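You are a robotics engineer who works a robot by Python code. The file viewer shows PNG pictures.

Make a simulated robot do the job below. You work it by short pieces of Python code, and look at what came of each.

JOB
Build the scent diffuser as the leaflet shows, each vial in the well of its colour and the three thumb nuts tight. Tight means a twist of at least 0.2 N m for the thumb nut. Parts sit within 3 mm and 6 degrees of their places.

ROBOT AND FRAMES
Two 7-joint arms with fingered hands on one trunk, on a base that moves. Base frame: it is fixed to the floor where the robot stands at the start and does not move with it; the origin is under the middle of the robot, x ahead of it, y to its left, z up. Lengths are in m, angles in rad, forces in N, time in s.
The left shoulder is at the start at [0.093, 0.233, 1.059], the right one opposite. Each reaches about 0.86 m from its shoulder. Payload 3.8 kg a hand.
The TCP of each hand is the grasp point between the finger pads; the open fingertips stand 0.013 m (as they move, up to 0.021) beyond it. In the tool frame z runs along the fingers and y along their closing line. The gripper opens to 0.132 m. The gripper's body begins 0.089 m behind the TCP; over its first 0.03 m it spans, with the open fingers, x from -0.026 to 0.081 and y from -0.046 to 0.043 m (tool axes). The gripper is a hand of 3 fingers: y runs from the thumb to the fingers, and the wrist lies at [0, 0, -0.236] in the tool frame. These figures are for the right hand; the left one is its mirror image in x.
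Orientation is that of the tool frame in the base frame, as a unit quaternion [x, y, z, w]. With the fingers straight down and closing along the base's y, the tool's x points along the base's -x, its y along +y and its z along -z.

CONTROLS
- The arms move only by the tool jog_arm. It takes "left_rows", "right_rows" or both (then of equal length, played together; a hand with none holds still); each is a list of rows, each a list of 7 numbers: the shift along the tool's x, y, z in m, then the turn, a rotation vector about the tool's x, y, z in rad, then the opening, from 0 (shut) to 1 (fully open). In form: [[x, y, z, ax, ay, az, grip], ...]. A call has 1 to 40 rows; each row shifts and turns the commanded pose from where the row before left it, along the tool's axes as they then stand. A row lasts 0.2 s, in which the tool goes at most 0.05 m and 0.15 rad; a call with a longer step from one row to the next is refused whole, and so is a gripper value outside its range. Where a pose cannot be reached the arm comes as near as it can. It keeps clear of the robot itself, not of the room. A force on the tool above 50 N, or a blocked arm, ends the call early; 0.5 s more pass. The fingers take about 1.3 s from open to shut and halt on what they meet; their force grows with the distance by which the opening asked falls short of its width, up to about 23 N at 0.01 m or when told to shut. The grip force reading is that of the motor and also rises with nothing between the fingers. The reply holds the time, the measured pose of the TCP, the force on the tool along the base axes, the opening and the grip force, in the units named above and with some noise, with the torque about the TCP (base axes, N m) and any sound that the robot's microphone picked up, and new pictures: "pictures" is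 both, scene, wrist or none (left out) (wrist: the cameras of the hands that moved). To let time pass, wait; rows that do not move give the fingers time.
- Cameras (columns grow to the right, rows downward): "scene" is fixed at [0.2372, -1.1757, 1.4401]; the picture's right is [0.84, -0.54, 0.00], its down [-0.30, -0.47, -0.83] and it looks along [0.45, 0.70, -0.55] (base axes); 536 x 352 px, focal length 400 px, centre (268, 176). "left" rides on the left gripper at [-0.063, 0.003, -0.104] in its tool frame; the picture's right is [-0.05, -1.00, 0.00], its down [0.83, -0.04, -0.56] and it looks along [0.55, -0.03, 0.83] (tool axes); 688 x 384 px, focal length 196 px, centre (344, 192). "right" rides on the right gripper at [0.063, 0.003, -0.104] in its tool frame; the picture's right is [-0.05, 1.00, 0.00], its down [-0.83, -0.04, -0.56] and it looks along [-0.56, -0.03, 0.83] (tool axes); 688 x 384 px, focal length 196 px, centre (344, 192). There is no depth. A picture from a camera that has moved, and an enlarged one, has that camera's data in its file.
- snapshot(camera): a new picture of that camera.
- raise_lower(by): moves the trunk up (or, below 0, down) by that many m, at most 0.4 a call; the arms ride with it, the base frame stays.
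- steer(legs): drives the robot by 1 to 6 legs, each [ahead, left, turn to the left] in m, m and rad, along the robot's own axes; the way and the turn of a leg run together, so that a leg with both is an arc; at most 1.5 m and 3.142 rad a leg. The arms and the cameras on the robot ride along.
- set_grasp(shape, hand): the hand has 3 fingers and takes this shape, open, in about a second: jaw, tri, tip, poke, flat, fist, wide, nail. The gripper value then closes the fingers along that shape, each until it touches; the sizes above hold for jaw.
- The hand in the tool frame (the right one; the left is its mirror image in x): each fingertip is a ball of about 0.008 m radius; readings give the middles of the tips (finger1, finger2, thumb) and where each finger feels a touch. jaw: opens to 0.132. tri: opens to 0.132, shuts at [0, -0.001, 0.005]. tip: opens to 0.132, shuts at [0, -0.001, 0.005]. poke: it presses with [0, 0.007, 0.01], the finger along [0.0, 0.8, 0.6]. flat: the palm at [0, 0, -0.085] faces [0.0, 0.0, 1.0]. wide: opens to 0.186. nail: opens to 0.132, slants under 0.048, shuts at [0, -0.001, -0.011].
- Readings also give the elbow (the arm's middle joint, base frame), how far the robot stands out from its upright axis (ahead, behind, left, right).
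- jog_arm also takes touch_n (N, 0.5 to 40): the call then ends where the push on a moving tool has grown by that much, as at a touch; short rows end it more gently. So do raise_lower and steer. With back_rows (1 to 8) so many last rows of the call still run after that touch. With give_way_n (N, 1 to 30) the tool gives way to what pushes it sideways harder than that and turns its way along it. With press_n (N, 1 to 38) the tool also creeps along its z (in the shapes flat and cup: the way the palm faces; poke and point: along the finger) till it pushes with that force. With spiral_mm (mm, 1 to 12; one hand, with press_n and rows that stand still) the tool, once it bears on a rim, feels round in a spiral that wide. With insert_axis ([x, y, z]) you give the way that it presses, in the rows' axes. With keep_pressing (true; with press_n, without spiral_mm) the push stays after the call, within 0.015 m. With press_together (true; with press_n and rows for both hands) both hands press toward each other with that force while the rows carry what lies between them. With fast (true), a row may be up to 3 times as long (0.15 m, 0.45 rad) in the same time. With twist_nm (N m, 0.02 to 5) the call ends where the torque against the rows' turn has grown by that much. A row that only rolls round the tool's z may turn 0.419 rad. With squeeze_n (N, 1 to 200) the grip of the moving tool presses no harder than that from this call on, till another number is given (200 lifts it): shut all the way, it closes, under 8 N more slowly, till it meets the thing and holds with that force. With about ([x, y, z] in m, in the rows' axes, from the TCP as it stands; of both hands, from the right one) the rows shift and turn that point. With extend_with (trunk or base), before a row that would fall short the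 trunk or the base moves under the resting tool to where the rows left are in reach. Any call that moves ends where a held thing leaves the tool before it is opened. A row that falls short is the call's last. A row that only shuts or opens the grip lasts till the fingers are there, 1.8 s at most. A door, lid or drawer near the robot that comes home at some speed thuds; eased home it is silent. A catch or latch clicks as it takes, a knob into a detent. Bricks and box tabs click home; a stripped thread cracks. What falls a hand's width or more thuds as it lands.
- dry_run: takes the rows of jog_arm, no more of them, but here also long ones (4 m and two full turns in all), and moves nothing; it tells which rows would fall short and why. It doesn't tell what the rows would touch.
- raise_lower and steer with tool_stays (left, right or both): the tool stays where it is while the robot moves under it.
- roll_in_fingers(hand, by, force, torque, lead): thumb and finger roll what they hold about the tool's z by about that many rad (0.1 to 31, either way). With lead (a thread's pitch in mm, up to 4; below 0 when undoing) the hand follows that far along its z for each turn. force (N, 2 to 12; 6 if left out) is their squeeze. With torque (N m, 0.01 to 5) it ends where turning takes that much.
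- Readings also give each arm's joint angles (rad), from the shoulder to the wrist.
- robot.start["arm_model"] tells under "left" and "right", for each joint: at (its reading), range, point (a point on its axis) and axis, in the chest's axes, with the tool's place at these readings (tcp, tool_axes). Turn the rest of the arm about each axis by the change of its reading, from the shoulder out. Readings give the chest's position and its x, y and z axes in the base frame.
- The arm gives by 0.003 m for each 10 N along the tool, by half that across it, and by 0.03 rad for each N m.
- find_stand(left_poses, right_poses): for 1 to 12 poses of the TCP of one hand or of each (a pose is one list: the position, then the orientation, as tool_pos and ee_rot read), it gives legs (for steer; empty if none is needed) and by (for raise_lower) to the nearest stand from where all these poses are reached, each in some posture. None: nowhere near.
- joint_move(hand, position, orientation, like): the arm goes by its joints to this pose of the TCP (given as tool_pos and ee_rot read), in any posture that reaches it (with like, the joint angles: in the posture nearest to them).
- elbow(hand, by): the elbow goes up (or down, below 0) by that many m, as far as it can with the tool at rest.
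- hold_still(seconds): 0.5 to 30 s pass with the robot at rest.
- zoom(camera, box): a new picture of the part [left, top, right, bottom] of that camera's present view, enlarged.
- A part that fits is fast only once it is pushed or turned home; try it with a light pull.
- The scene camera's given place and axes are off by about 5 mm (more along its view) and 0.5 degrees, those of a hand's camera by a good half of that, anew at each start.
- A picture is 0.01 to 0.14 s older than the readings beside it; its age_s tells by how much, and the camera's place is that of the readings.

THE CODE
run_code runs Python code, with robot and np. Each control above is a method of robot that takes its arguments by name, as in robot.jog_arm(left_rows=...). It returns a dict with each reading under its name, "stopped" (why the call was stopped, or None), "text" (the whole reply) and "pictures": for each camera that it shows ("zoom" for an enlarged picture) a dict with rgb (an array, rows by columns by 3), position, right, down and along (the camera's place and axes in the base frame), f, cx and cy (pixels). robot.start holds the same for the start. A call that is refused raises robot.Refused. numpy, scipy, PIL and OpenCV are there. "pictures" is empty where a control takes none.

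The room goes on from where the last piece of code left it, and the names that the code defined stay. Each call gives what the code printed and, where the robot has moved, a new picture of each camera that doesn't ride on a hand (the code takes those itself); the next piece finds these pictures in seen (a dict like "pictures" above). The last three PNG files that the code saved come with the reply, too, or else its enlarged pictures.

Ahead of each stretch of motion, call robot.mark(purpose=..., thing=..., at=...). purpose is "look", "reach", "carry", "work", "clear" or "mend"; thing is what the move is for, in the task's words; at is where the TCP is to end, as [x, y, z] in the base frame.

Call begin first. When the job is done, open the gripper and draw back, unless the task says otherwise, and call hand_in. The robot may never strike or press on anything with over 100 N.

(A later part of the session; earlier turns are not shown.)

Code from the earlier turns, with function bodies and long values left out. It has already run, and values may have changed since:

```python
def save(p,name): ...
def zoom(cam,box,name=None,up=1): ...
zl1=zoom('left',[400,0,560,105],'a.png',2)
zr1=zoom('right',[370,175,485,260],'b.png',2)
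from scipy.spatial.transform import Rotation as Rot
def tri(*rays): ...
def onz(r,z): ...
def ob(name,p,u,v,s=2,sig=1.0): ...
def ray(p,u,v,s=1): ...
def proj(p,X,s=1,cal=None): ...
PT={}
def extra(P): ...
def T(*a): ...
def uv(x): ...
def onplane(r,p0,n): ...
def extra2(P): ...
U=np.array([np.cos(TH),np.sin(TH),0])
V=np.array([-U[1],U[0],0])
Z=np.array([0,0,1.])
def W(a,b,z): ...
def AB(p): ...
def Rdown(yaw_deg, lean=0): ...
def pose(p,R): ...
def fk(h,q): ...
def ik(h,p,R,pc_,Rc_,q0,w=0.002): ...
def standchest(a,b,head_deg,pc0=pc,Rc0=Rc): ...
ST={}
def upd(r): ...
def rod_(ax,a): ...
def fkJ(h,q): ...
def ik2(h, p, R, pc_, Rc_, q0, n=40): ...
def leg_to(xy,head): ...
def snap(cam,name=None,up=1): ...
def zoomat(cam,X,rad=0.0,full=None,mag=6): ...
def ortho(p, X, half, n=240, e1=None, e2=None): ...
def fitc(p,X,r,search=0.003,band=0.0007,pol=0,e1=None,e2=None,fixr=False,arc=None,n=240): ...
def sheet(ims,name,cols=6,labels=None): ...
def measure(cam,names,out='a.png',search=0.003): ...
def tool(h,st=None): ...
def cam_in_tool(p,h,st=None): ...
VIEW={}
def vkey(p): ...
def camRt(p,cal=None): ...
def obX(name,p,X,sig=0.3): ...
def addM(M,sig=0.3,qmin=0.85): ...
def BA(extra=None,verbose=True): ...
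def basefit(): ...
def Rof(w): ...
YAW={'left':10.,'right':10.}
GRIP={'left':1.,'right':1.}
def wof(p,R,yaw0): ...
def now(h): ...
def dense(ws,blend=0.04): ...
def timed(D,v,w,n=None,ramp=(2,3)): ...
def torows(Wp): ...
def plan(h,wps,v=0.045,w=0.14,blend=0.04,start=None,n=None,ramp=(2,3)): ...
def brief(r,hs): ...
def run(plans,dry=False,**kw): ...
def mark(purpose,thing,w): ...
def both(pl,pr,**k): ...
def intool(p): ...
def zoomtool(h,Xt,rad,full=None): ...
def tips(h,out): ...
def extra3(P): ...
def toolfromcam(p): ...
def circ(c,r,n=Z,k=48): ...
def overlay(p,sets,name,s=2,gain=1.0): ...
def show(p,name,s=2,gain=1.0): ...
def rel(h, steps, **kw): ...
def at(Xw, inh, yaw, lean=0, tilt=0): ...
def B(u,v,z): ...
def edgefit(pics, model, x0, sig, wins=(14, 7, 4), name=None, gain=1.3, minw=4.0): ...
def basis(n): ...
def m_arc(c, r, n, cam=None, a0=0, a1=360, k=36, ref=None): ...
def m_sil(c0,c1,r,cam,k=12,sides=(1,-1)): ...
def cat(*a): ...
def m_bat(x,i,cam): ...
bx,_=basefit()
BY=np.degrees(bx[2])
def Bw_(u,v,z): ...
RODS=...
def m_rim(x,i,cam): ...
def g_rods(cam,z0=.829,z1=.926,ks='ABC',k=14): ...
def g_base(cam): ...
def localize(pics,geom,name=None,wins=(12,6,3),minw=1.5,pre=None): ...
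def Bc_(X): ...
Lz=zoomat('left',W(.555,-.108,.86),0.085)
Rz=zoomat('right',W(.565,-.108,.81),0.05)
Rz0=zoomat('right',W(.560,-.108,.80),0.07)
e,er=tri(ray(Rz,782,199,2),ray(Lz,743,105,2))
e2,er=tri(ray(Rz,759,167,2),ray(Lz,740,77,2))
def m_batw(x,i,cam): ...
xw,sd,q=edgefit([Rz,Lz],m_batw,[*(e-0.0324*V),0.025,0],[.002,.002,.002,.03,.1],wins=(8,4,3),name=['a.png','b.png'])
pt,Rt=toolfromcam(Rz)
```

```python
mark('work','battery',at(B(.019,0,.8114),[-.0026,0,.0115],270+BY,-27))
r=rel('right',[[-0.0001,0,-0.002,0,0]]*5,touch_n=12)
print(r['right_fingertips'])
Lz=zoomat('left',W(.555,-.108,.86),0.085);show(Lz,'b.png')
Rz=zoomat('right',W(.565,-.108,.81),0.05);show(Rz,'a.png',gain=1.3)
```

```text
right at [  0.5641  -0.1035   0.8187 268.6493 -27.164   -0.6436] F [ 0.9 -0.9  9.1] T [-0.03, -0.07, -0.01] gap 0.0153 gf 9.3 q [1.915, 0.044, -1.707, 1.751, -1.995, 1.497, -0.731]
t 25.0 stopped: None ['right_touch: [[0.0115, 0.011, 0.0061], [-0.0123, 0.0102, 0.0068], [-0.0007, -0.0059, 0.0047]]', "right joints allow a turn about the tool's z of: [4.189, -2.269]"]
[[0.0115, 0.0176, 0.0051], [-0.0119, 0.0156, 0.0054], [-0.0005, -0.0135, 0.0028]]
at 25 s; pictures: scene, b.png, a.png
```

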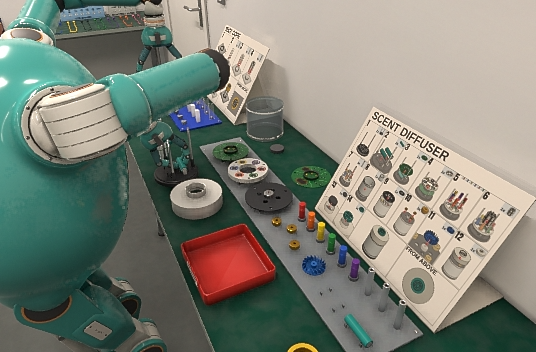

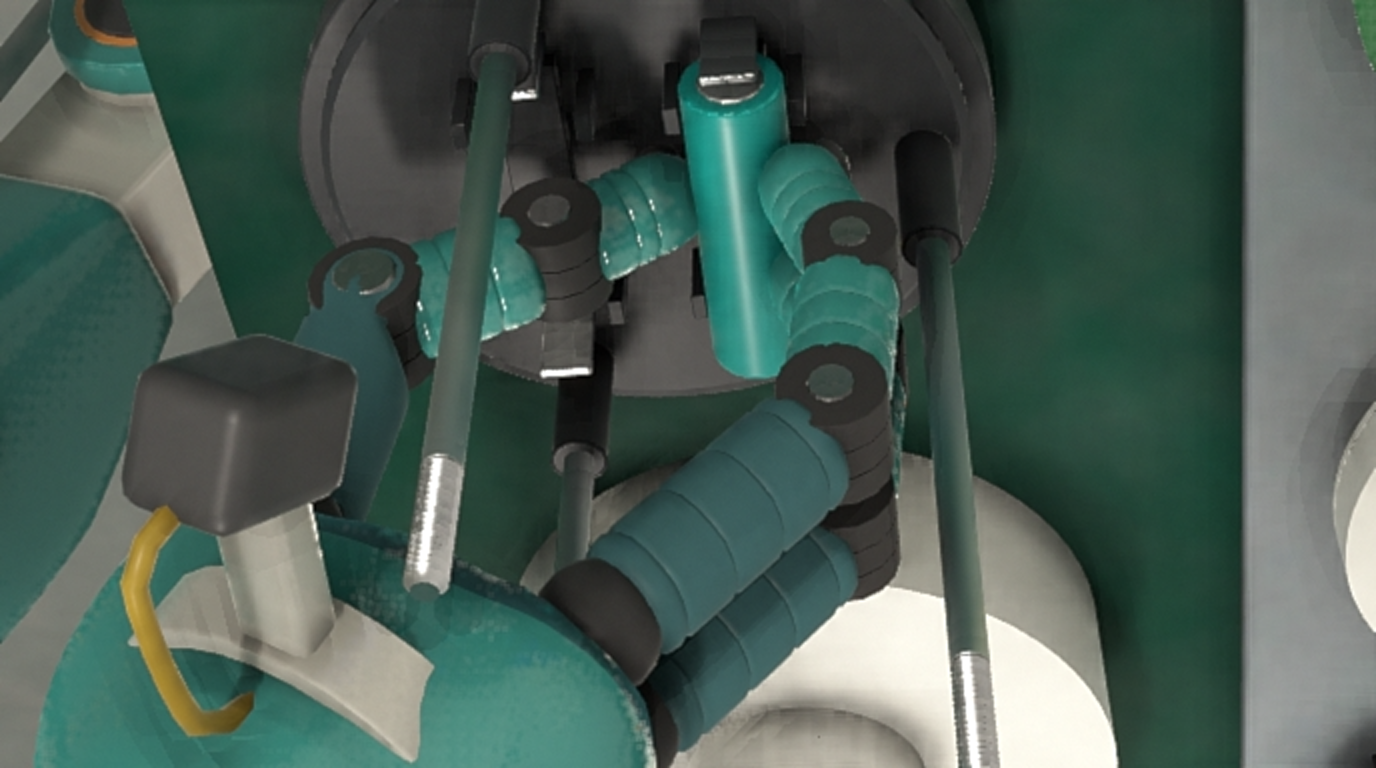

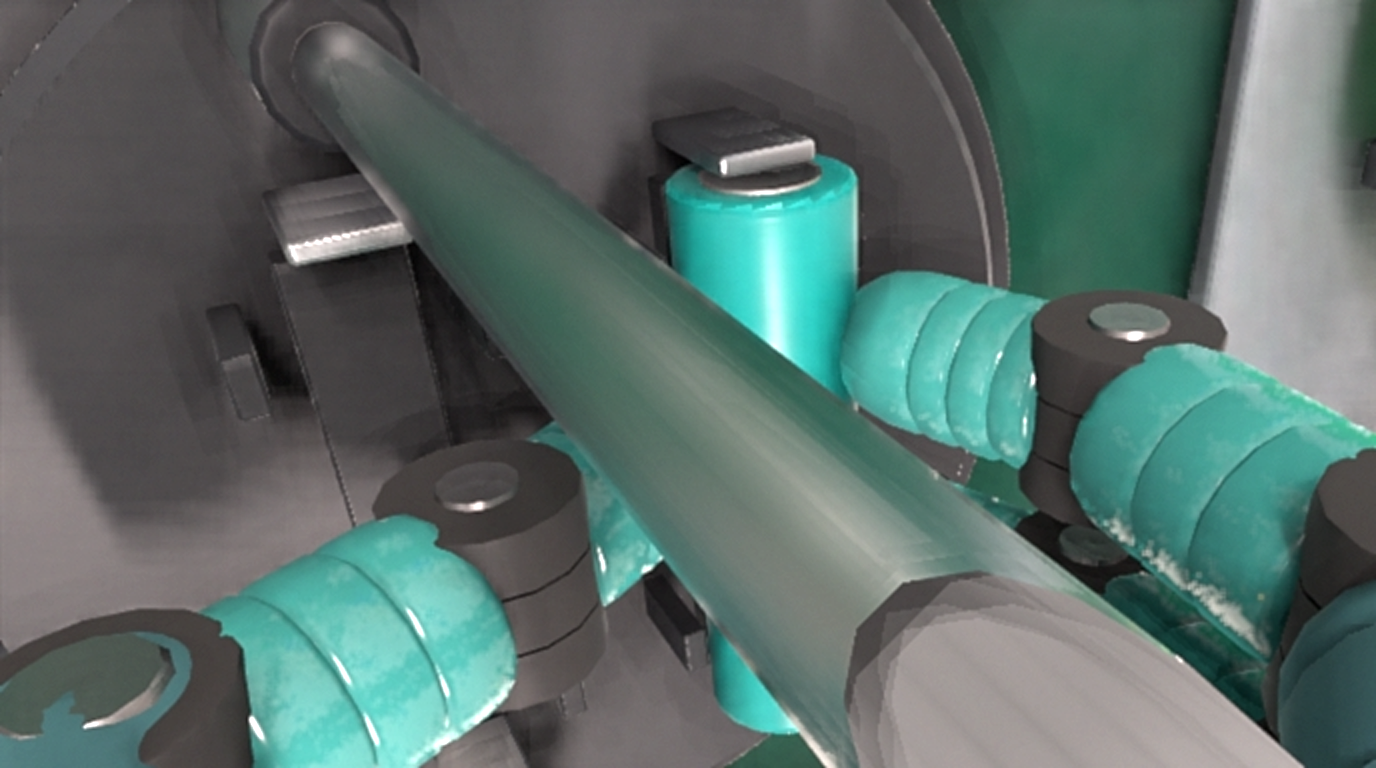

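```python
def batpose(Rz,Lz,u0,z0=.813,names=['a.png','b.png']):
    def m(x,i,cam):
        c=x[:3]; n=V+x[3]*U+x[4]*Z;n/=np.linalg.norm(n); r=.0091; L=.0324
        if i==0: return cat(m_sil(c+n*.019,c+n*.030,r,cam,10),m_arc(c+n*L,.006,n,cam,-80,80,k=14,ref=Z),m_arc(c-n*(L-.0008),r-0.0002,n,cam,-50,50,14))
        return cat(m_sil(c+n*.018,c+n*.030,r,cam,6),m_sil(c-n*.030,c-n*.012,r,cam,8,sides=(-1,)),m_arc(c+n*L,.006,n,cam,-80,80,k=14,ref=Z),m_arc(c-n*(L-.0008),r-0.0002,n,cam,-50,50,14))
    xw,sd,q=edgefit([Rz,Lz],m,[*Bw_(u0,0,z0),0.025,0],[.001,.001,.002,.03,.1],wins=(8,4,3),name=names)
    print('battery',Bc_(xw[:3]),xw[3:],sd,q); return xw
localize([Lz],lambda c,i:cat(g_base(c),g_rods(c)))
Rz0=zoomat('right',W(.560,-.108,.80),0.07)
localize([Rz0],lambda c,i:cat(g_base(c),g_rods(c,.829,.88,'A')),wins=(16,8,4,3))
xw=batpose(Rz,Lz,.019)
sz=zoomat('scene',W(.555,-.108,.83),0.06);overlay(sz,[circ(Bw_(.019,-.0324,.8114),.009,V),circ(Bw_(0,0,.7984),.0592,k=100)],'c.png',gain=1.5)
```

```text
view left [ 1.15 -0.33 -0.46 -0.05  0.7   0.22] sd [0.4  0.56 0.54 1.29 0.95 1.27] (0.53, 0.45)
view right [-0.58  0.55  0.6  -0.75 -0.63 -0.26] sd [0.19 0.19 0.21 1.24 1.22 1.43] (0.34, 0.47)
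battery [0.0188 0.0004 0.8132] [ 0.035 -0.014] [0.0001 0.0002 0.0002 0.0047 0.0053] (0.69, 0.31)
at 25 s; pictures: a.png, b.png, c.png
```

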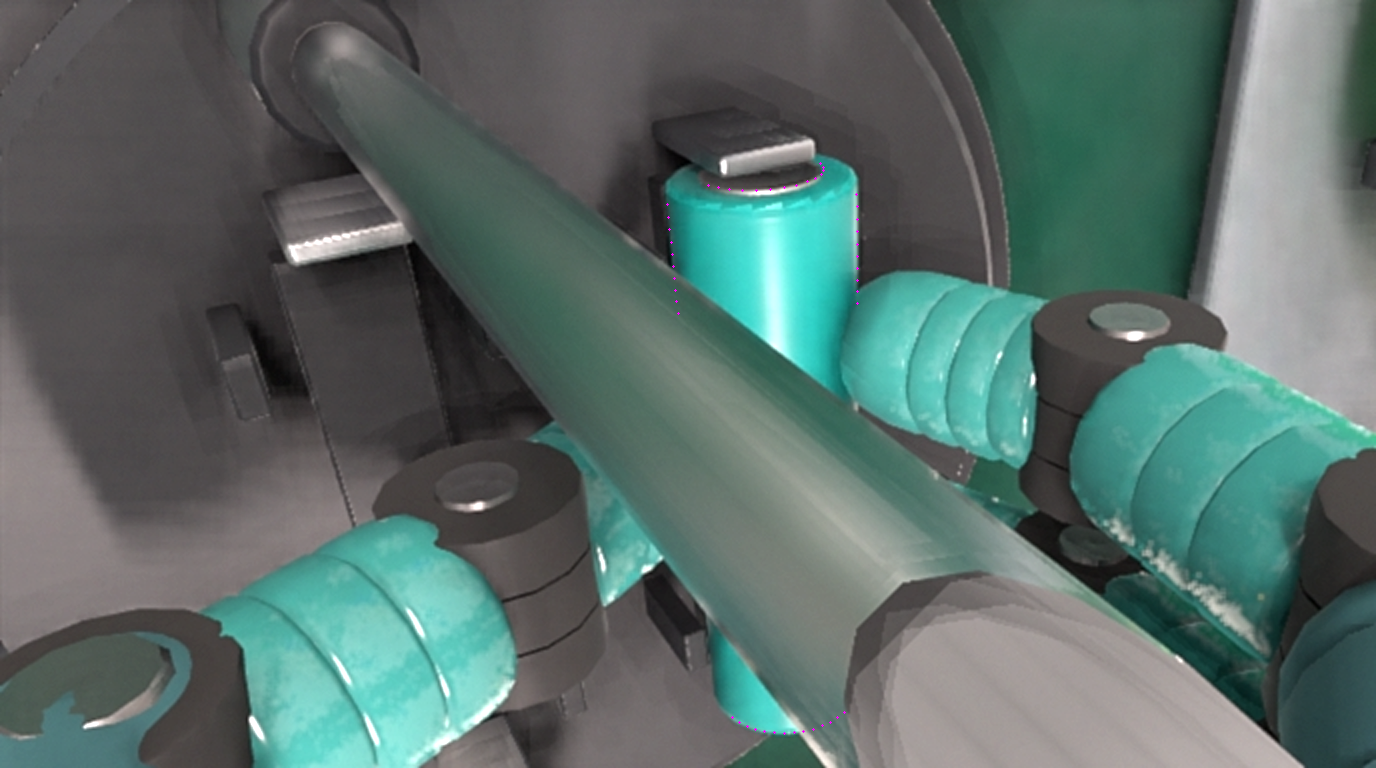

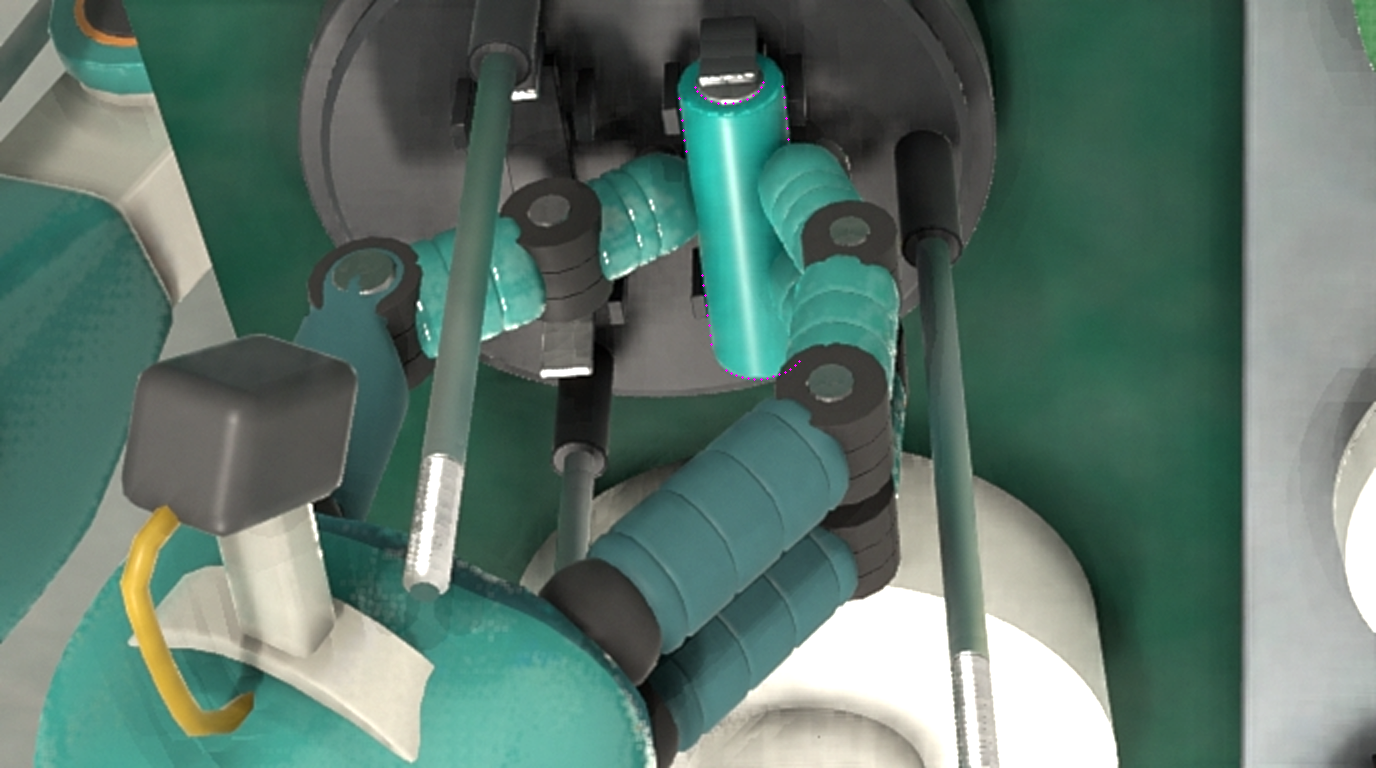

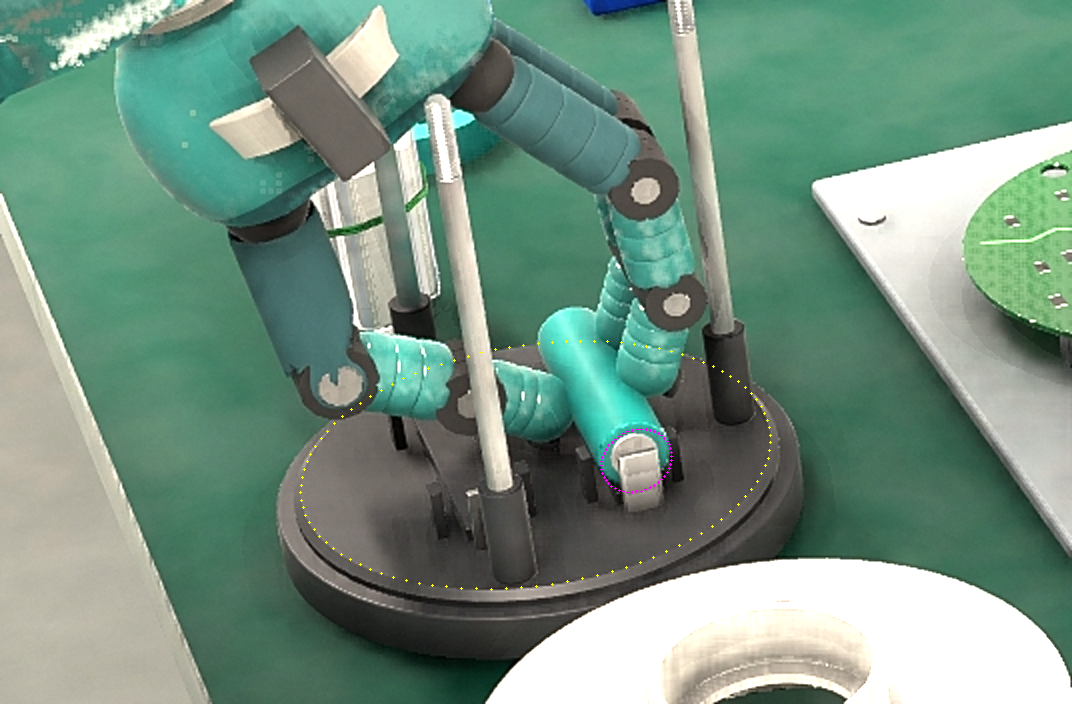

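```python
r=rel('right',[[0,0,-0.0015,0,0]]*4,touch_n=12,squeeze_n=20)
print(r['right_fingertips'])
Lz=zoomat('left',W(.555,-.108,.86),0.085)
Rz=zoomat('right',W(.565,-.108,.81),0.05)
localize([Lz],lambda c,i:cat(g_base(c),g_rods(c)))
Rz0=zoomat('right',W(.560,-.108,.80),0.07)
localize([Rz0],lambda c,i:cat(g_base(c),g_rods(c,.829,.88,'A')),wins=(16,8,4,3))
xw=batpose(Rz,Lz,.019,.812,[None,None])
sz=zoomat('scene',W(.555,-.108,.83),0.06);overlay(sz,[circ(Bw_(.019,-.0324,.8114),.009,V),circ(Bw_(0,0,.7984),.0592,k=100)],'c.png',gain=1.5)
```

```text
right at [  0.5615  -0.1029   0.8171 268.5104 -27.3294  -0.4331] F [ 0.7  0.1 16.8] T [-0.04, -0.11, 0.01] gap 0.0152 gf 19.8 q [1.909, 0.042, -1.712, 1.751, -2.004, 1.496, -0.726]
t 26.3 stopped: None ['right_touch: [[0.0119, 0.0111, 0.0059], [-0.0111, 0.0119, 0.0054], [0.0007, -0.0053, 0.005]]', "right joints allow a turn about the tool's z of: [4.189, -2.269]", 'heard: snap']
[[0.0115, 0.0176, 0.0051], [-0.0119, 0.0156, 0.0054], [0.0003, -0.0118, 0.0021]]
view left [ 1.11 -0.22 -0.78 -0.09  0.92  0.31] sd [0.39 0.56 0.54 1.29 0.94 1.26] (0.55, 0.47)
view right [-1.3   0.71  0.99 -0.51 -0.91 -0.1 ] sd [0.18 0.18 0.21 1.21 1.21 1.38] (0.37, 0.49)
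battery [0.0188 0.0004 0.8117] [ 0.0334 -0.0033] [0.0001 0.0002 0.0002 0.0049 0.0048] (0.76, 0.29)
at 26 s; pictures: scene, c.png
```

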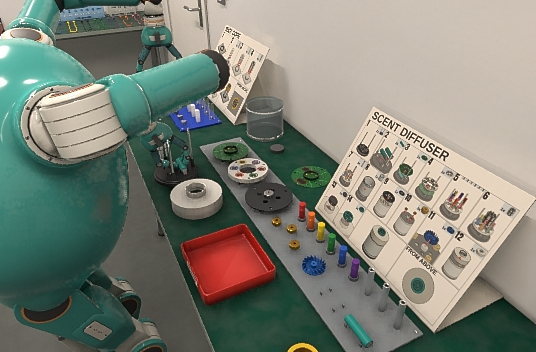

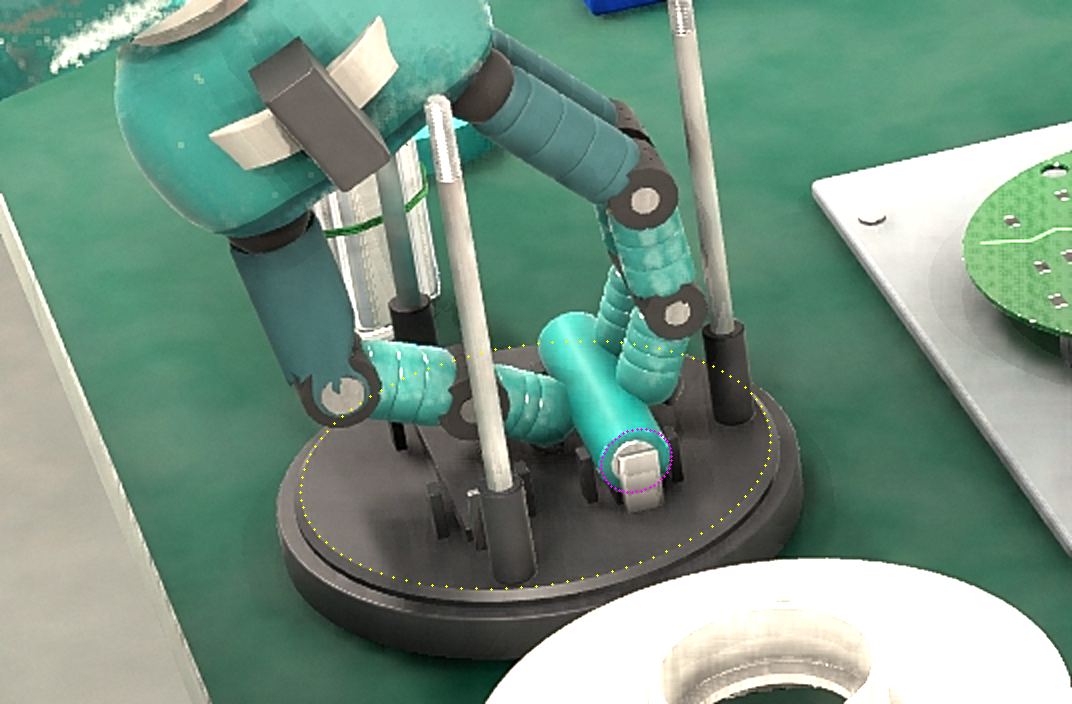

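```python
c0=now('right'); mark('clear','battery',(c0[0]-.012,c0[1],.97))
w0=np.r_[c0,0]; 
def off(w,da=0,db=0,dz=0,g=None):
    w=np.array(w,float); w[:3]+=[da,db,dz]
    if g is not None: w=np.r_[w[:6],g]
    return w
Wp=np.array([w0,off(w0,0,0,.003,.15),off(w0,0,0,.005,.15),off(w0,-.001,0,.008,.15),off(w0,-.004,0,.016,.15),off(w0,-.008,0,.032,.15),off(w0,-.010,0,.06,.15),off(w0,-.010,0,.095,.15),off(w0,-.010,0,.125,.15),off(w0,-.010,0,.145,.15)])
r=run({'right':Wp})
b2=AB((PT['b2m']+PT['b2p'])/2);print(b2)
g2=(b2[0]+.0005,b2[1],.803,89.7,0,0,.27)
mark('reach','battery',g2)
c1=now('right')
P={'right':plan('right',[(c1[0]+.02,c1[1]-.06,.995,255,-22,0,.15),(.68,-.70,.95,115,0,0,.27),(g2[0],g2[1],.89,89.7,0,0,.27),g2],blend=[.04,.12,.05],ramp=(2,4))}
run(P,dry=True)
r=run(P)
Rz=zoomat('right',W(*b2),0.045);show(Rz,'a.png',gain=1.3)
Lz=zoomat('left',W(.555,-.108,.86),0.085);show(Lz,'b.png')
```

```text
right at [  0.5529  -0.1047   0.9566 268.7464 -26.8314  -0.6877] F [-0.   0.2 -0.9] T [-0.03, -0.01, 0.0] gap 0.0187 gf 0.2 q [2.115, 0.171, -1.442, 1.869, -1.747, 1.653, -0.792]
t 28.6 stopped: None ["right joints allow a turn about the tool's z of: [3.84, -2.094]"]
[ 0.7004 -0.801   0.7952]
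{'right_rows': 28} every row is in reach
right fingertips at the last pose, as now bent (base frame): [[0.591, -0.879, 0.798], [0.594, -0.855, 0.798], [0.63, -0.871, 0.799]]
right at [ 0.6971 -0.7999  0.802  89.3522  0.5615 -0.1138] F [0.5 0.1 0.7] T [0.02, -0.02, 0.01] gap 0.0332 gf 0.0 q [1.356, 1.817, -1.805, 1.611, -1.253, 0.85, 0.14]
t 34.7 stopped: None ["right joints allow a turn about the tool's z of: [2.793, -3.142]"]
at 35 s; pictures: scene, a.png, b.png
```

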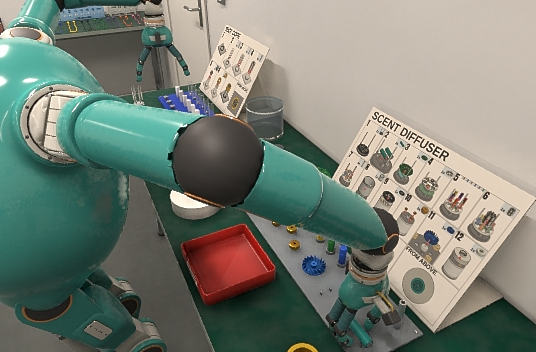

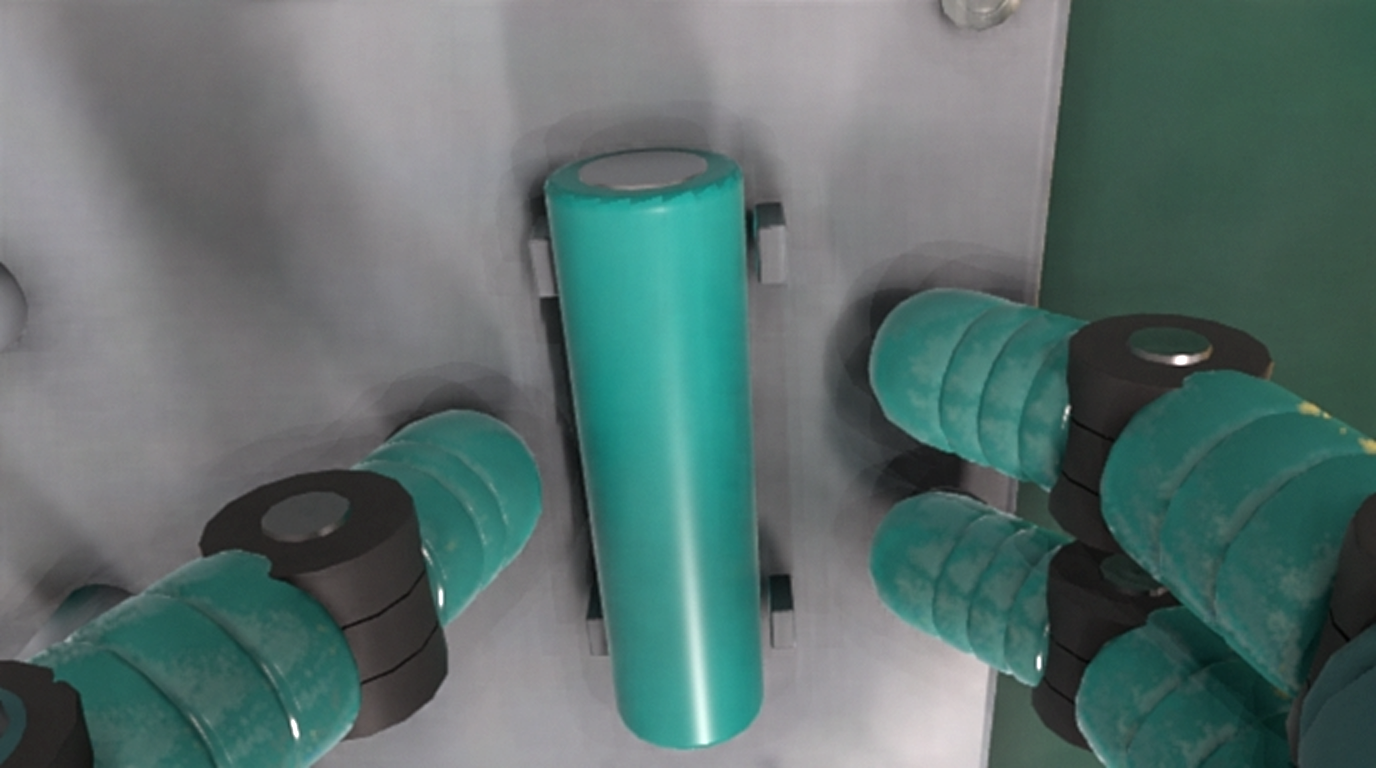

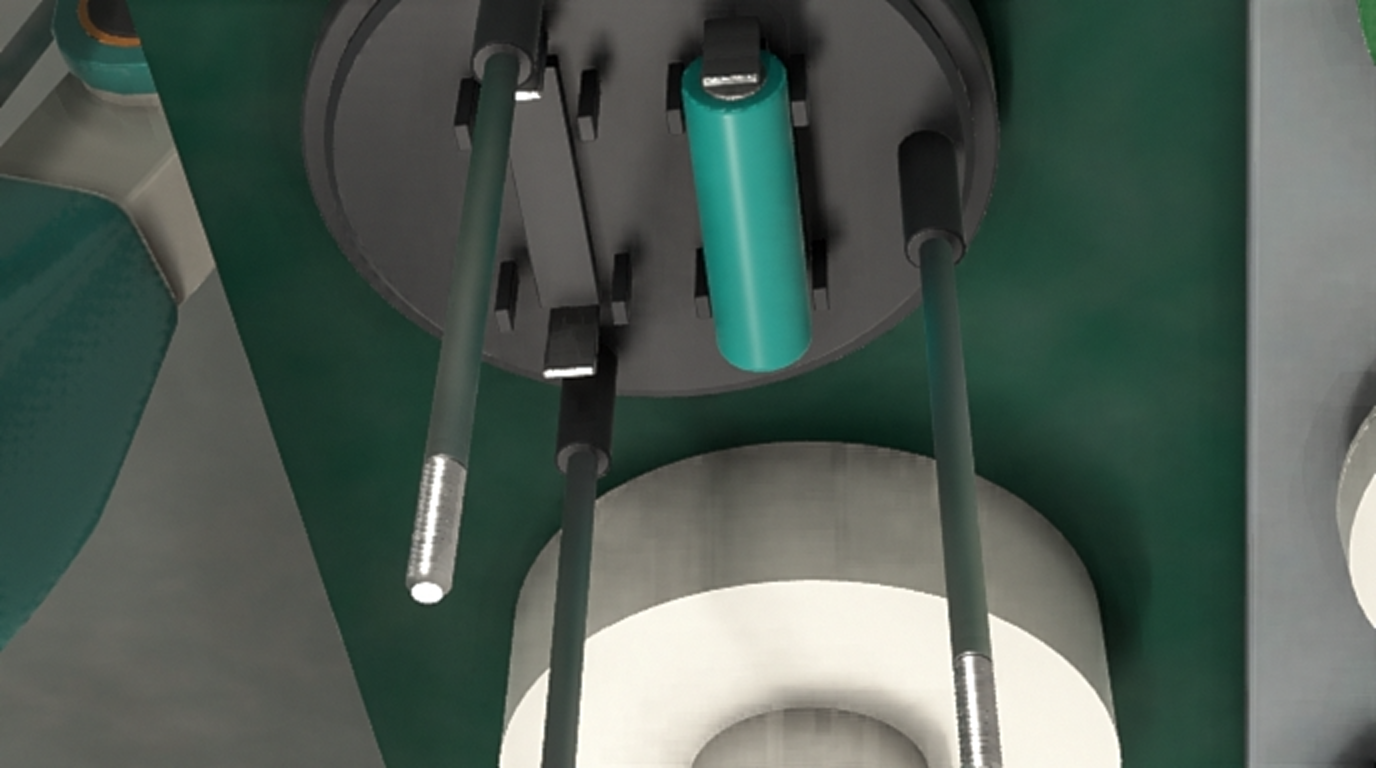

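```python
EK={}
def ek_init(h):
    p,R=tool(h); EK[h]=[p.copy(),R.copy(),np.diag([.0012**2]*3+[.004**2]*3)]
def skew(v): return np.array([[0,-v[2],v[1]],[v[2],0,-v[0]],[-v[1],v[0],0]])
def ek_prop(h,rows):
    p,R,C=EK[h]; p0=p.copy()
    for r in rows: p=p+R@np.array(r[:3]); R=R@Rot.from_rotvec(r[3:6]).as_matrix()
    F=np.eye(6);F[:3,3:]=-skew(p-p0); EK[h]=[p,R,F@C@F.T+np.diag([.0001**2]*3+[.0002**2]*3)]
def ek_upd(h,pm=None,Rm=None,sp=.0012,sr=.004):
    p,R,C=EK[h]
    if pm is None:
        pm,Rm=tool(h); F=Rm.T@np.array(ST[h+'_force']); 
        if np.linalg.norm(F)>2: pm=pm-Rm@(F*[.00015,.00015,.0003])
    y=np.r_[pm-p,Rot.from_matrix(Rm@R.T).as_rotvec()]; K=C@np.linalg.inv(C+np.diag([sp**2]*3+[sr**2]*3)); d=K@y
    EK[h]=[p+d[:3],Rot.from_rotvec(d[3:]).as_matrix()@R,(np.eye(6)-K)@C]; return y
def cmd(h): return wof(EK[h][0],EK[h][1],YAW[h])
import re
def plan(h,wps,v=0.045,w=0.14,blend=0.04,start=None,n=None,ramp=(2,3)):
    s=np.r_[(cmd(h) if start is None else start)[:6],GRIP[h]]; ws=[s]
    for x in wps:
        x=list(x)
        if len(x)==6: x=x+[ws[-1][6]]
        ws.append(np.array(x,float))
    return timed(dense(ws,blend),v,w,n,ramp)
def run(plans,dry=False,**kw):
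    args={h+'_rows':torows(P) for h,P in plans.items()}
    if dry:
        r=robot.dry_run(**args); print({k:len(v) for k,v in args.items()},r['text'].split('\n')[:-1] if 'every row' in r['text'] else r['text']); return r
    r=upd(robot.jog_arm(**args,**kw)); odd=any(k in kw for k in('press_n','give_way_n','spiral_mm','extend_with','about'))
    for h,P in plans.items():
        rows=args[h+'_rows']; GRIP[h]=P[-1][6]; YAW[h]=P[-1][3]
        if r['stopped']:
            m=re.search(r'row (\d+)',r['stopped']); k=int(m.group(1)) if m else len(rows); GRIP[h]=P[k][6]; YAW[h]=P[k][3]
            ek_prop(h,rows[:k]); EK[h][2]=EK[h][2]+np.diag([.002**2]*3+[0]*3); d=W(*(P[-1]-P[0])[:3]); d=d/(np.linalg.norm(d)+1e-9); EK[h][2][:3,:3]+=np.outer(d,d)*.02**2
            if np.abs(np.array(rows)[:,3:6]).max()>1e-3: EK[h][2][3:,3:]+=np.eye(3)*.2**2
        else: ek_prop(h,rows)
        if odd: EK[h][2]=EK[h][2]+np.diag([.03**2]*3+[.01**2]*3)
        y=ek_upd(h)
        if np.abs(y[:3]).max()>.004 and not r['stopped'] and not odd: print('!! off',h,y)
    brief(r,plans); return r
def brief(r,hs):
    for h in hs:
        print(h,'at',now(h).round(4),'F',AB(np.array(r[h+'_force'])).round(1),'T',r[h+'_wrist_torque'],'gap',r[h+'_finger_gap'],'gf',r[h+'_finger_force'],'q',r[h+'_joint angles'])
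    known=('clock','left_','right_','trunk','robot x','stands','chest','left joints','right joints')
    print('t',r['clock'],[l for l in r['text'].split('\n') if not l.startswith(known) or 'touch' in l or 'mean' in l])
def rel(h,steps,**kw):
    w=np.r_[cmd(h),GRIP[h]]; Wp=[w]
    for s in steps:
        w=w.copy(); w[:4]+=s[:4]; w[6]=s[4]
        if len(s)>5: w[4:6]+=s[5:7]
        Wp.append(w)
    return run({h:np.array(Wp)},**kw)
ek_init('left');ek_init('right')
def m_bat(x,i,cam):
    c=x[:3]; n=np.array([1,x[3],x[4]]);n/=np.linalg.norm(n); r=.0091; L=0.0324
    return cat(m_sil(c+n*.018,c+n*.030,r,cam,10),m_sil(c-n*.030,c-n*.022,r,cam,8),m_arc(c+n*L,.006,n,cam,k=24),m_arc(c-n*(L-.0008),r-0.0002,n,cam,-60,60,14))
Bt=intool(Rz); e=onplane(ray(Bt,643,170,2),np.array([0,0,.0068]),Z);print(e)
xb,sd,q=edgefit([Bt],m_bat,[*(e-[.0324,0,0]),0,0],[.002,.002,.002,.03,.004],wins=(6,4,3));print(xb,sd,q)
```

```text
[ 0.0325 -0.0037  0.0068]
[ 0.0002 -0.0036  0.007  -0.0048 -0.0015] [0.0001 0.0001 0.0003 0.0025 0.0037] (0.89, 0.28)
at 35 s; pictures: none, as the robot has not moved
```

```python
r=rel('right',[[0.0036,-0.0002,-0.0012,0.2,0.22,-0.4,0],[0,0,0,0,0.0]],squeeze_n=14)
print(r['right_fingertips'])
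inb=np.array([0,0,0.0062])
hov=at(B(-.019,0,.833),inb,90+BY,15); top=at(B(-.019,0,.975),inb,90+BY,15)
mark('carry','battery',at(B(-.019,0,.8117),inb,90+BY,15))
c1=cmd('right')
P={'right':plan('right',[(c1[0]-.004,c1[1],.90,90,0,0),(.58,-.35,.99,89,10,0),(top[0],top[1]-.02,.99,90+BY,15,0),off(top,dz=-.025)],blend=[0.06,0.15,0.03])}
run(P,dry=True)
r=run(P)
Lz=zoomat('left',W(.545,-.108,.90),0.10);show(Lz,'b.png')
Rz=zoomat('right',W(.549,-.108,.85),0.07);show(Rz,'a.png',gain=1.3)
```

```text
right at [ 0.7006 -0.8018  0.8017 89.3525 -0.238   0.095 ] F [ 0.7 -0.5 -0.7] T [-0.01, 0.01, -0.01] gap 0.0147 gf 13.8 q [1.358, 1.801, -1.801, 1.59, -1.25, 0.867, 0.138]
t 36.1 ['right_touch: [[0.0114, 0.0095, 0.0045], [-0.0117, 0.0088, 0.0058], [0.0005, -0.0089, 0.0051]]']
[[0.0126, 0.015, 0.0049], [-0.0116, 0.0146, 0.0053], [0.0, -0.0159, 0.0037]]
{'right_rows': 21} right hand would fall short: row 14, 15, 16, 17, 18, 19, 20, 21 (row 14: joint 2 at its end (1 is at the shoulder); short by 0.039 m and 0.017 rad; another posture of the arm reaches the last pose; with extend_with the robot looks for a place from which the rows are in reach)
right fingertips at the last pose, as now bent (base frame): [[0.5, -0.172, 0.948], [0.503, -0.148, 0.948], [0.53, -0.163, 0.956]]
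!! off right [ 0.0302 -0.2654  0.0259  0.0076  0.0968  0.0118]
right at [ 0.5867 -0.3676  0.9819 89.2693  9.4411  0.258 ] F [ 0.4 -0.4 -1. ] T [0.01, -0.03, -0.01] gap 0.014 gf 14.3 q [-0.915, 2.555, 1.494, 2.391, -1.408, 1.299, 1.817]
t 42.2 ['right_touch: [[0.0105, 0.0085, 0.006], [-0.012, 0.0099, 0.0062], [0.0, -0.0089, 0.0049]]', 'right hand out of reach, approached as far as the arm can: row 14 (row 14: joint 2 at its end (1 is at the shoulder); short by 0.039 m and 0.017 rad)']
at 42 s; pictures: scene, b.png, a.png
```

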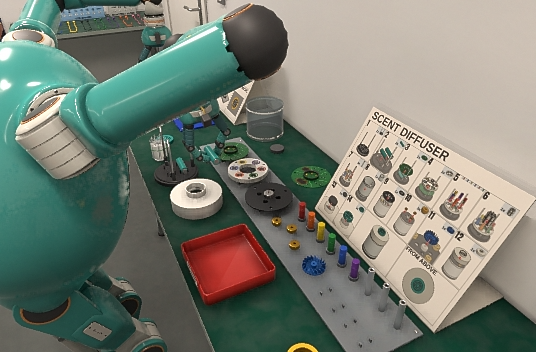

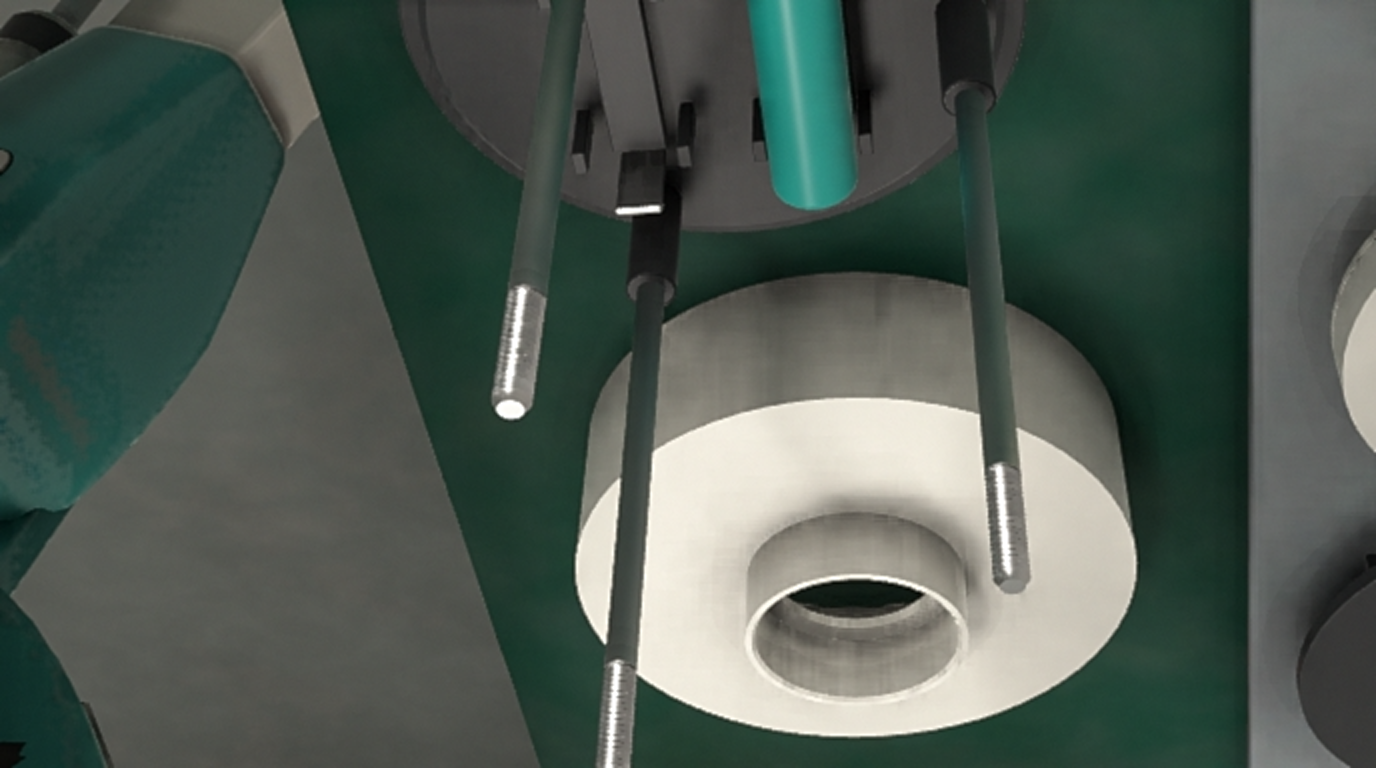

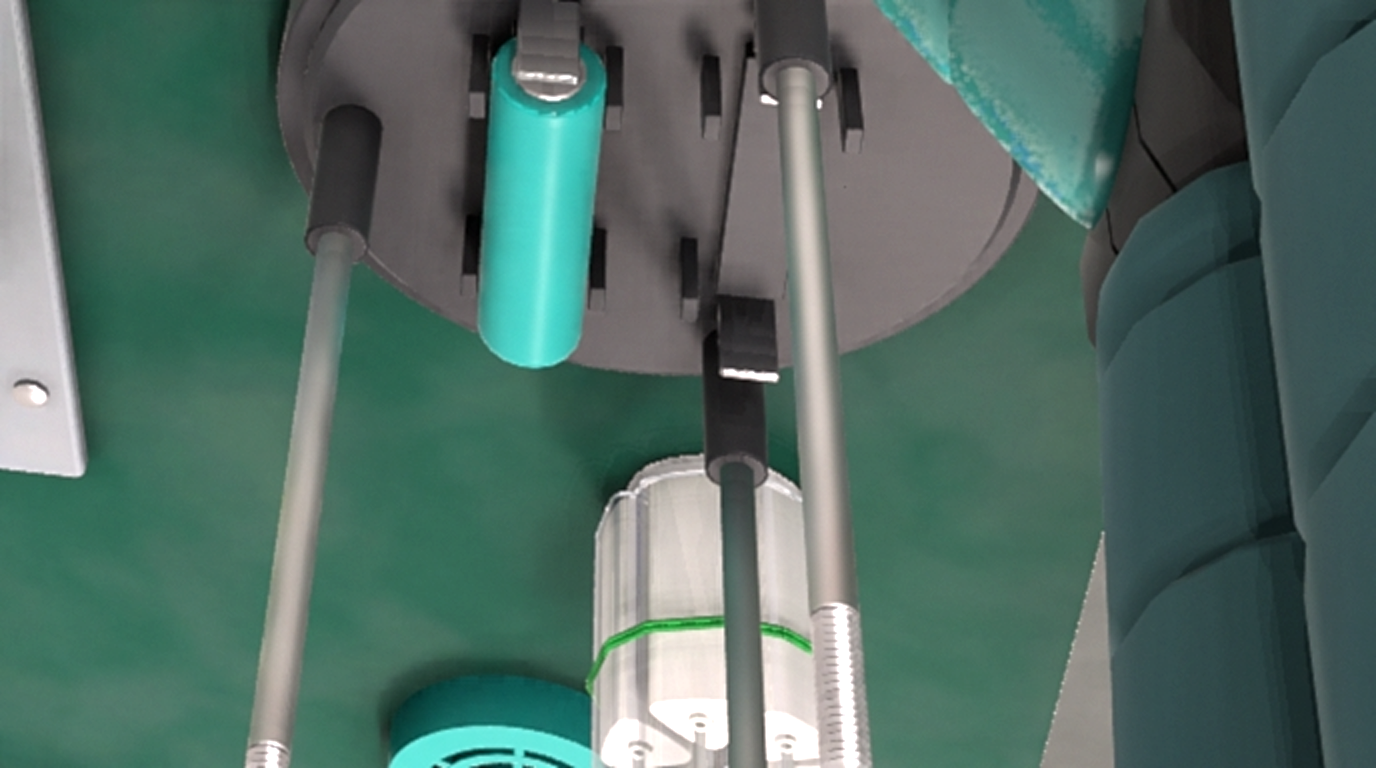

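```python
ek_init('right'); YAW['right']=89
def chest(): return np.array(ST['chest position']),np.array(ST['chest axes']).T
def fkw(h,q):
    c,Rr=chest(); x,B_,J,P=fkJ(h,q); return wof(Rr@x+c,Rr@B_,YAW[h]),AB(Rr@P[3]+c)
qn=np.array(ST['right_joint angles']); print(fkw('right',qn),AB(np.array(ST['right_elbow'])),AB(chest()[0]))
def ok(P):
    r=robot.dry_run(**{h+'_rows':torows(p) for h,p in P.items()}); return 'every row is in reach' in r['text'],r['text'].split('\n')[0]
c1=cmd('right'); end=[(top[0],top[1]-.02,.99,90+BY,15,0),off(top,dz=-.025)]
for via in ([(.70,-.33,.98,89,0,0)],[(.75,-.33,.98,89,0,0)],[(.66,-.25,.95,89,0,0)],[(.72,-.50,.96,89,0,0),(.76,-.35,.97,89,0,0)],[(.70,-.70,.95,89,0,0),(.76,-.40,.97,89,0,0)],[(.72,-.80,.92,89,0,0),(.76,-.40,.97,89,0,0)]):
    P={'right':plan('right',via+end,blend=0.04)}; print(via,len(P['right']),ok(P) if len(P['right'])<42 else None)
c,Rr=chest()
for tg in (top+[0,0,.03,0,0,0],np.r_[.66,-.30,1.0,89,5,0],c1):
    q,e,m,el=ik2('right',W(*tg[:3]),Rof(tg),c,Rr,np.array([2.0,.5,-1.3,1.9,-1.5,1.5,2.0])); print(tg,q,e,m,AB(el))
    for s in np.linspace(0,1,7): print('  ',*[x.round(2) for x in fkw('right',qn+(q-qn)*s)])
```

```text
(array([ 0.5869, -0.3673,  0.9826, 89.2468,  9.4211,  0.2901]), array([ 0.5731, -0.6519,  1.2983])) [ 0.5741 -0.6553  1.2964] [ 0.2659 -0.2802  1.1514]
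[(0.7, -0.33, 0.98, 89, 0, 0)] 13 (False, 'right hand would fall short: row 2, 3, 4, 5, 6, 7, 8, 9, 10, 11, 12 (row 2: joint 2 at its end (1 is at the shoulder); short by 0.019 m and 0.017 rad; another posture of the arm reaches the last pose; with extend_with the robot looks for a place from which the rows are in reach)')
[(0.75, -0.33, 0.98, 89, 0, 0)] 14 (False, 'right hand would fall short: row 2, 3, 4, 5, 6, 7, 8, 9, 10, 11, 12, 13 (row 2: joint 2 at its end (1 is at the shoulder); short by 0.017 m and 0.017 rad; another posture of the arm reaches the last pose; with extend_with the robot looks for a place from which the rows are in reach)')
[(0.66, -0.25, 0.95, 89, 0, 0)] 12 (False, 'right hand would fall short: row 1, 2, 3, 4, 5, 6, 7, 8, 9, 10, 11 (row 1: joint 2 at its end (1 is at the shoulder); short by 0.009 m and 0.017 rad; another posture of the arm reaches the last pose; with extend_with the robot looks for a place from which the rows are in reach)')
[(0.72, -0.5, 0.96, 89, 0, 0), (0.76, -0.35, 0.97, 89, 0, 0)] 19 (False, 'right hand would fall short: row 8, 9, 10, 11, 12, 13, 14, 15, 16, 17, 18 (row 8: joint 1, 2 at its end (1 is at the shoulder); short by 0.043 m and 0.0 rad; another posture of the arm reaches the last pose; with extend_with the robot looks for a place from which the rows are in reach)')
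[(0.7, -0.7, 0.95, 89, 0, 0), (0.76, -0.4, 0.97, 89, 0, 0)] 26 (False, 'right hand would fall short: row 15, 16, 17, 18, 19, 20, 21, 22, 23, 24, 25 (row 15: joint 1, 2 at its end (1 is at the shoulder); short by 0.017 m and 0.0 rad; another posture of the arm reaches the last pose; with extend_with the robot looks for a place from which the rows are in reach)')
[(0.72, -0.8, 0.92, 89, 0, 0), (0.76, -0.4, 0.97, 89, 0, 0)] 31 (False, 'right hand would fall short: row 20, 21, 22, 23, 24, 25, 26, 27, 28, 29, 30 (row 20: joint 1, 2 at its end (1 is at the shoulder); short by 0.023 m and 0.0 rad; another posture of the arm reaches the last pose; with extend_with the robot looks for a place from which the rows are in reach)')
[ 0.529  -0.1068  1.011  88.5362 15.      0.    ] [ 2.3719  0.3135 -1.4618  1.86   -1.3569  1.4087  2.2248] 2.1984811373957474e-16 0.5951441927608441 [ 0.6016 -0.3602  1.3201]
   [ 0.59 -0.37  0.98 89.25  9.42  0.29] [ 0.57 -0.65  1.3 ]
   [  0.68  -0.48   1.06  55.79  19.34 -10.46] [ 0.48 -0.75  1.32]
   [  0.72  -0.54   1.08  34.02   4.4  -26.65] [ 0.44 -0.81  1.23]
   [  0.74  -0.45   1.06  37.55 -17.51 -33.1 ] [ 0.51 -0.79  1.12]
   [  0.7   -0.27   1.07  57.56 -26.18 -33.15] [ 0.62 -0.68  1.11]
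   [  0.58  -0.13   1.07  76.43 -14.6  -21.4 ] [ 0.67 -0.51  1.2 ]
   [ 0.53 -0.11  1.01 88.54 15.    0.  ] [ 0.6  -0.36  1.32]
[ 0.66 -0.3   1.   89.    5.    0.  ] [ 2.1052  1.0235 -1.5189  2.1096 -1.3462  1.3845  1.7018] 3.497786049996046e-16 0.40362711919539596 [ 0.6397 -0.5945  1.2847]
   [ 0.59 -0.37  0.98 89.25  9.42  0.29] [ 0.57 -0.65  1.3 ]
   [ 0.66 -0.47  1.03 69.04 20.07 -0.33] [ 0.49 -0.72  1.33]
   [  0.69  -0.54   1.05  51.01  17.14 -10.97] [ 0.44 -0.78  1.3 ]
   [  0.7   -0.52   1.03  47.21   5.01 -19.05] [ 0.46 -0.8   1.22]
   [  0.7   -0.44   1.01  57.8   -4.49 -21.69] [ 0.53 -0.78  1.17]
   [  0.68  -0.34   1.    74.6   -4.42 -16.41] [ 0.61 -0.7   1.2 ]
   [ 0.66 -0.3   1.   89.    5.    0.  ] [ 0.64 -0.59  1.28]
[ 0.5867 -0.3676  0.9819 89.2693  9.4411  0.258 ] [ 2.0295  1.2016 -1.4362  2.5133 -1.4718  1.4132  1.9595] 0.008921128173646578 0.0 [ 0.6201 -0.6503  1.2734]
   [ 0.59 -0.37  0.98 89.25  9.42  0.29] [ 0.57 -0.65  1.3 ]
   [ 0.65 -0.47  1.02 72.39 20.74  2.24] [ 0.5  -0.71  1.34]
   [ 0.66 -0.53  1.04 55.81 20.98 -6.09] [ 0.45 -0.77  1.31]
   [  0.66  -0.52   1.02  50.09  12.28 -13.93] [ 0.45 -0.8   1.25]
   [  0.65  -0.46   1.    57.56   4.05 -17.04] [ 0.5  -0.79  1.2 ]
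   [  0.62  -0.39   0.99  72.62   3.   -13.47] [ 0.58 -0.73  1.2 ]
   [ 0.59 -0.37  0.98 88.14  9.56 -0.1 ] [ 0.62 -0.65  1.27]
at 42 s; pictures: scene
```

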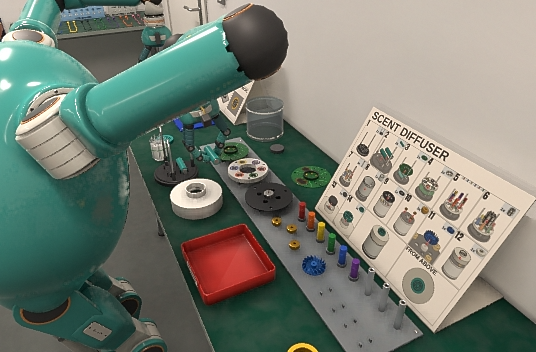

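```python
def jmove(h,w,like):
    r=upd(robot.joint_move(hand=h,position=[float(x) for x in W(*w[:3])],orientation=[float(x) for x in Rot.from_matrix(Rof(w)).as_quat()],like=[float(x) for x in like]))
    YAW[h]=w[3]; EK[h]=[W(*w[:3]),Rof(w),np.diag([.001**2]*3+[.002**2]*3)]; y=ek_upd(h); brief(r,[h]); print(y); return r
tg=top+[0,0,.03,0,0,0]
mark('mend','battery',tg)
try: r=jmove('right',tg,[2.25,0.28,-1.35,1.86,-1.45,1.5,2.2])
except robot.Refused as e: print('refused',e)
```

```text
refused it found no way there; nothing moved
at 42 s; pictures: scene
```

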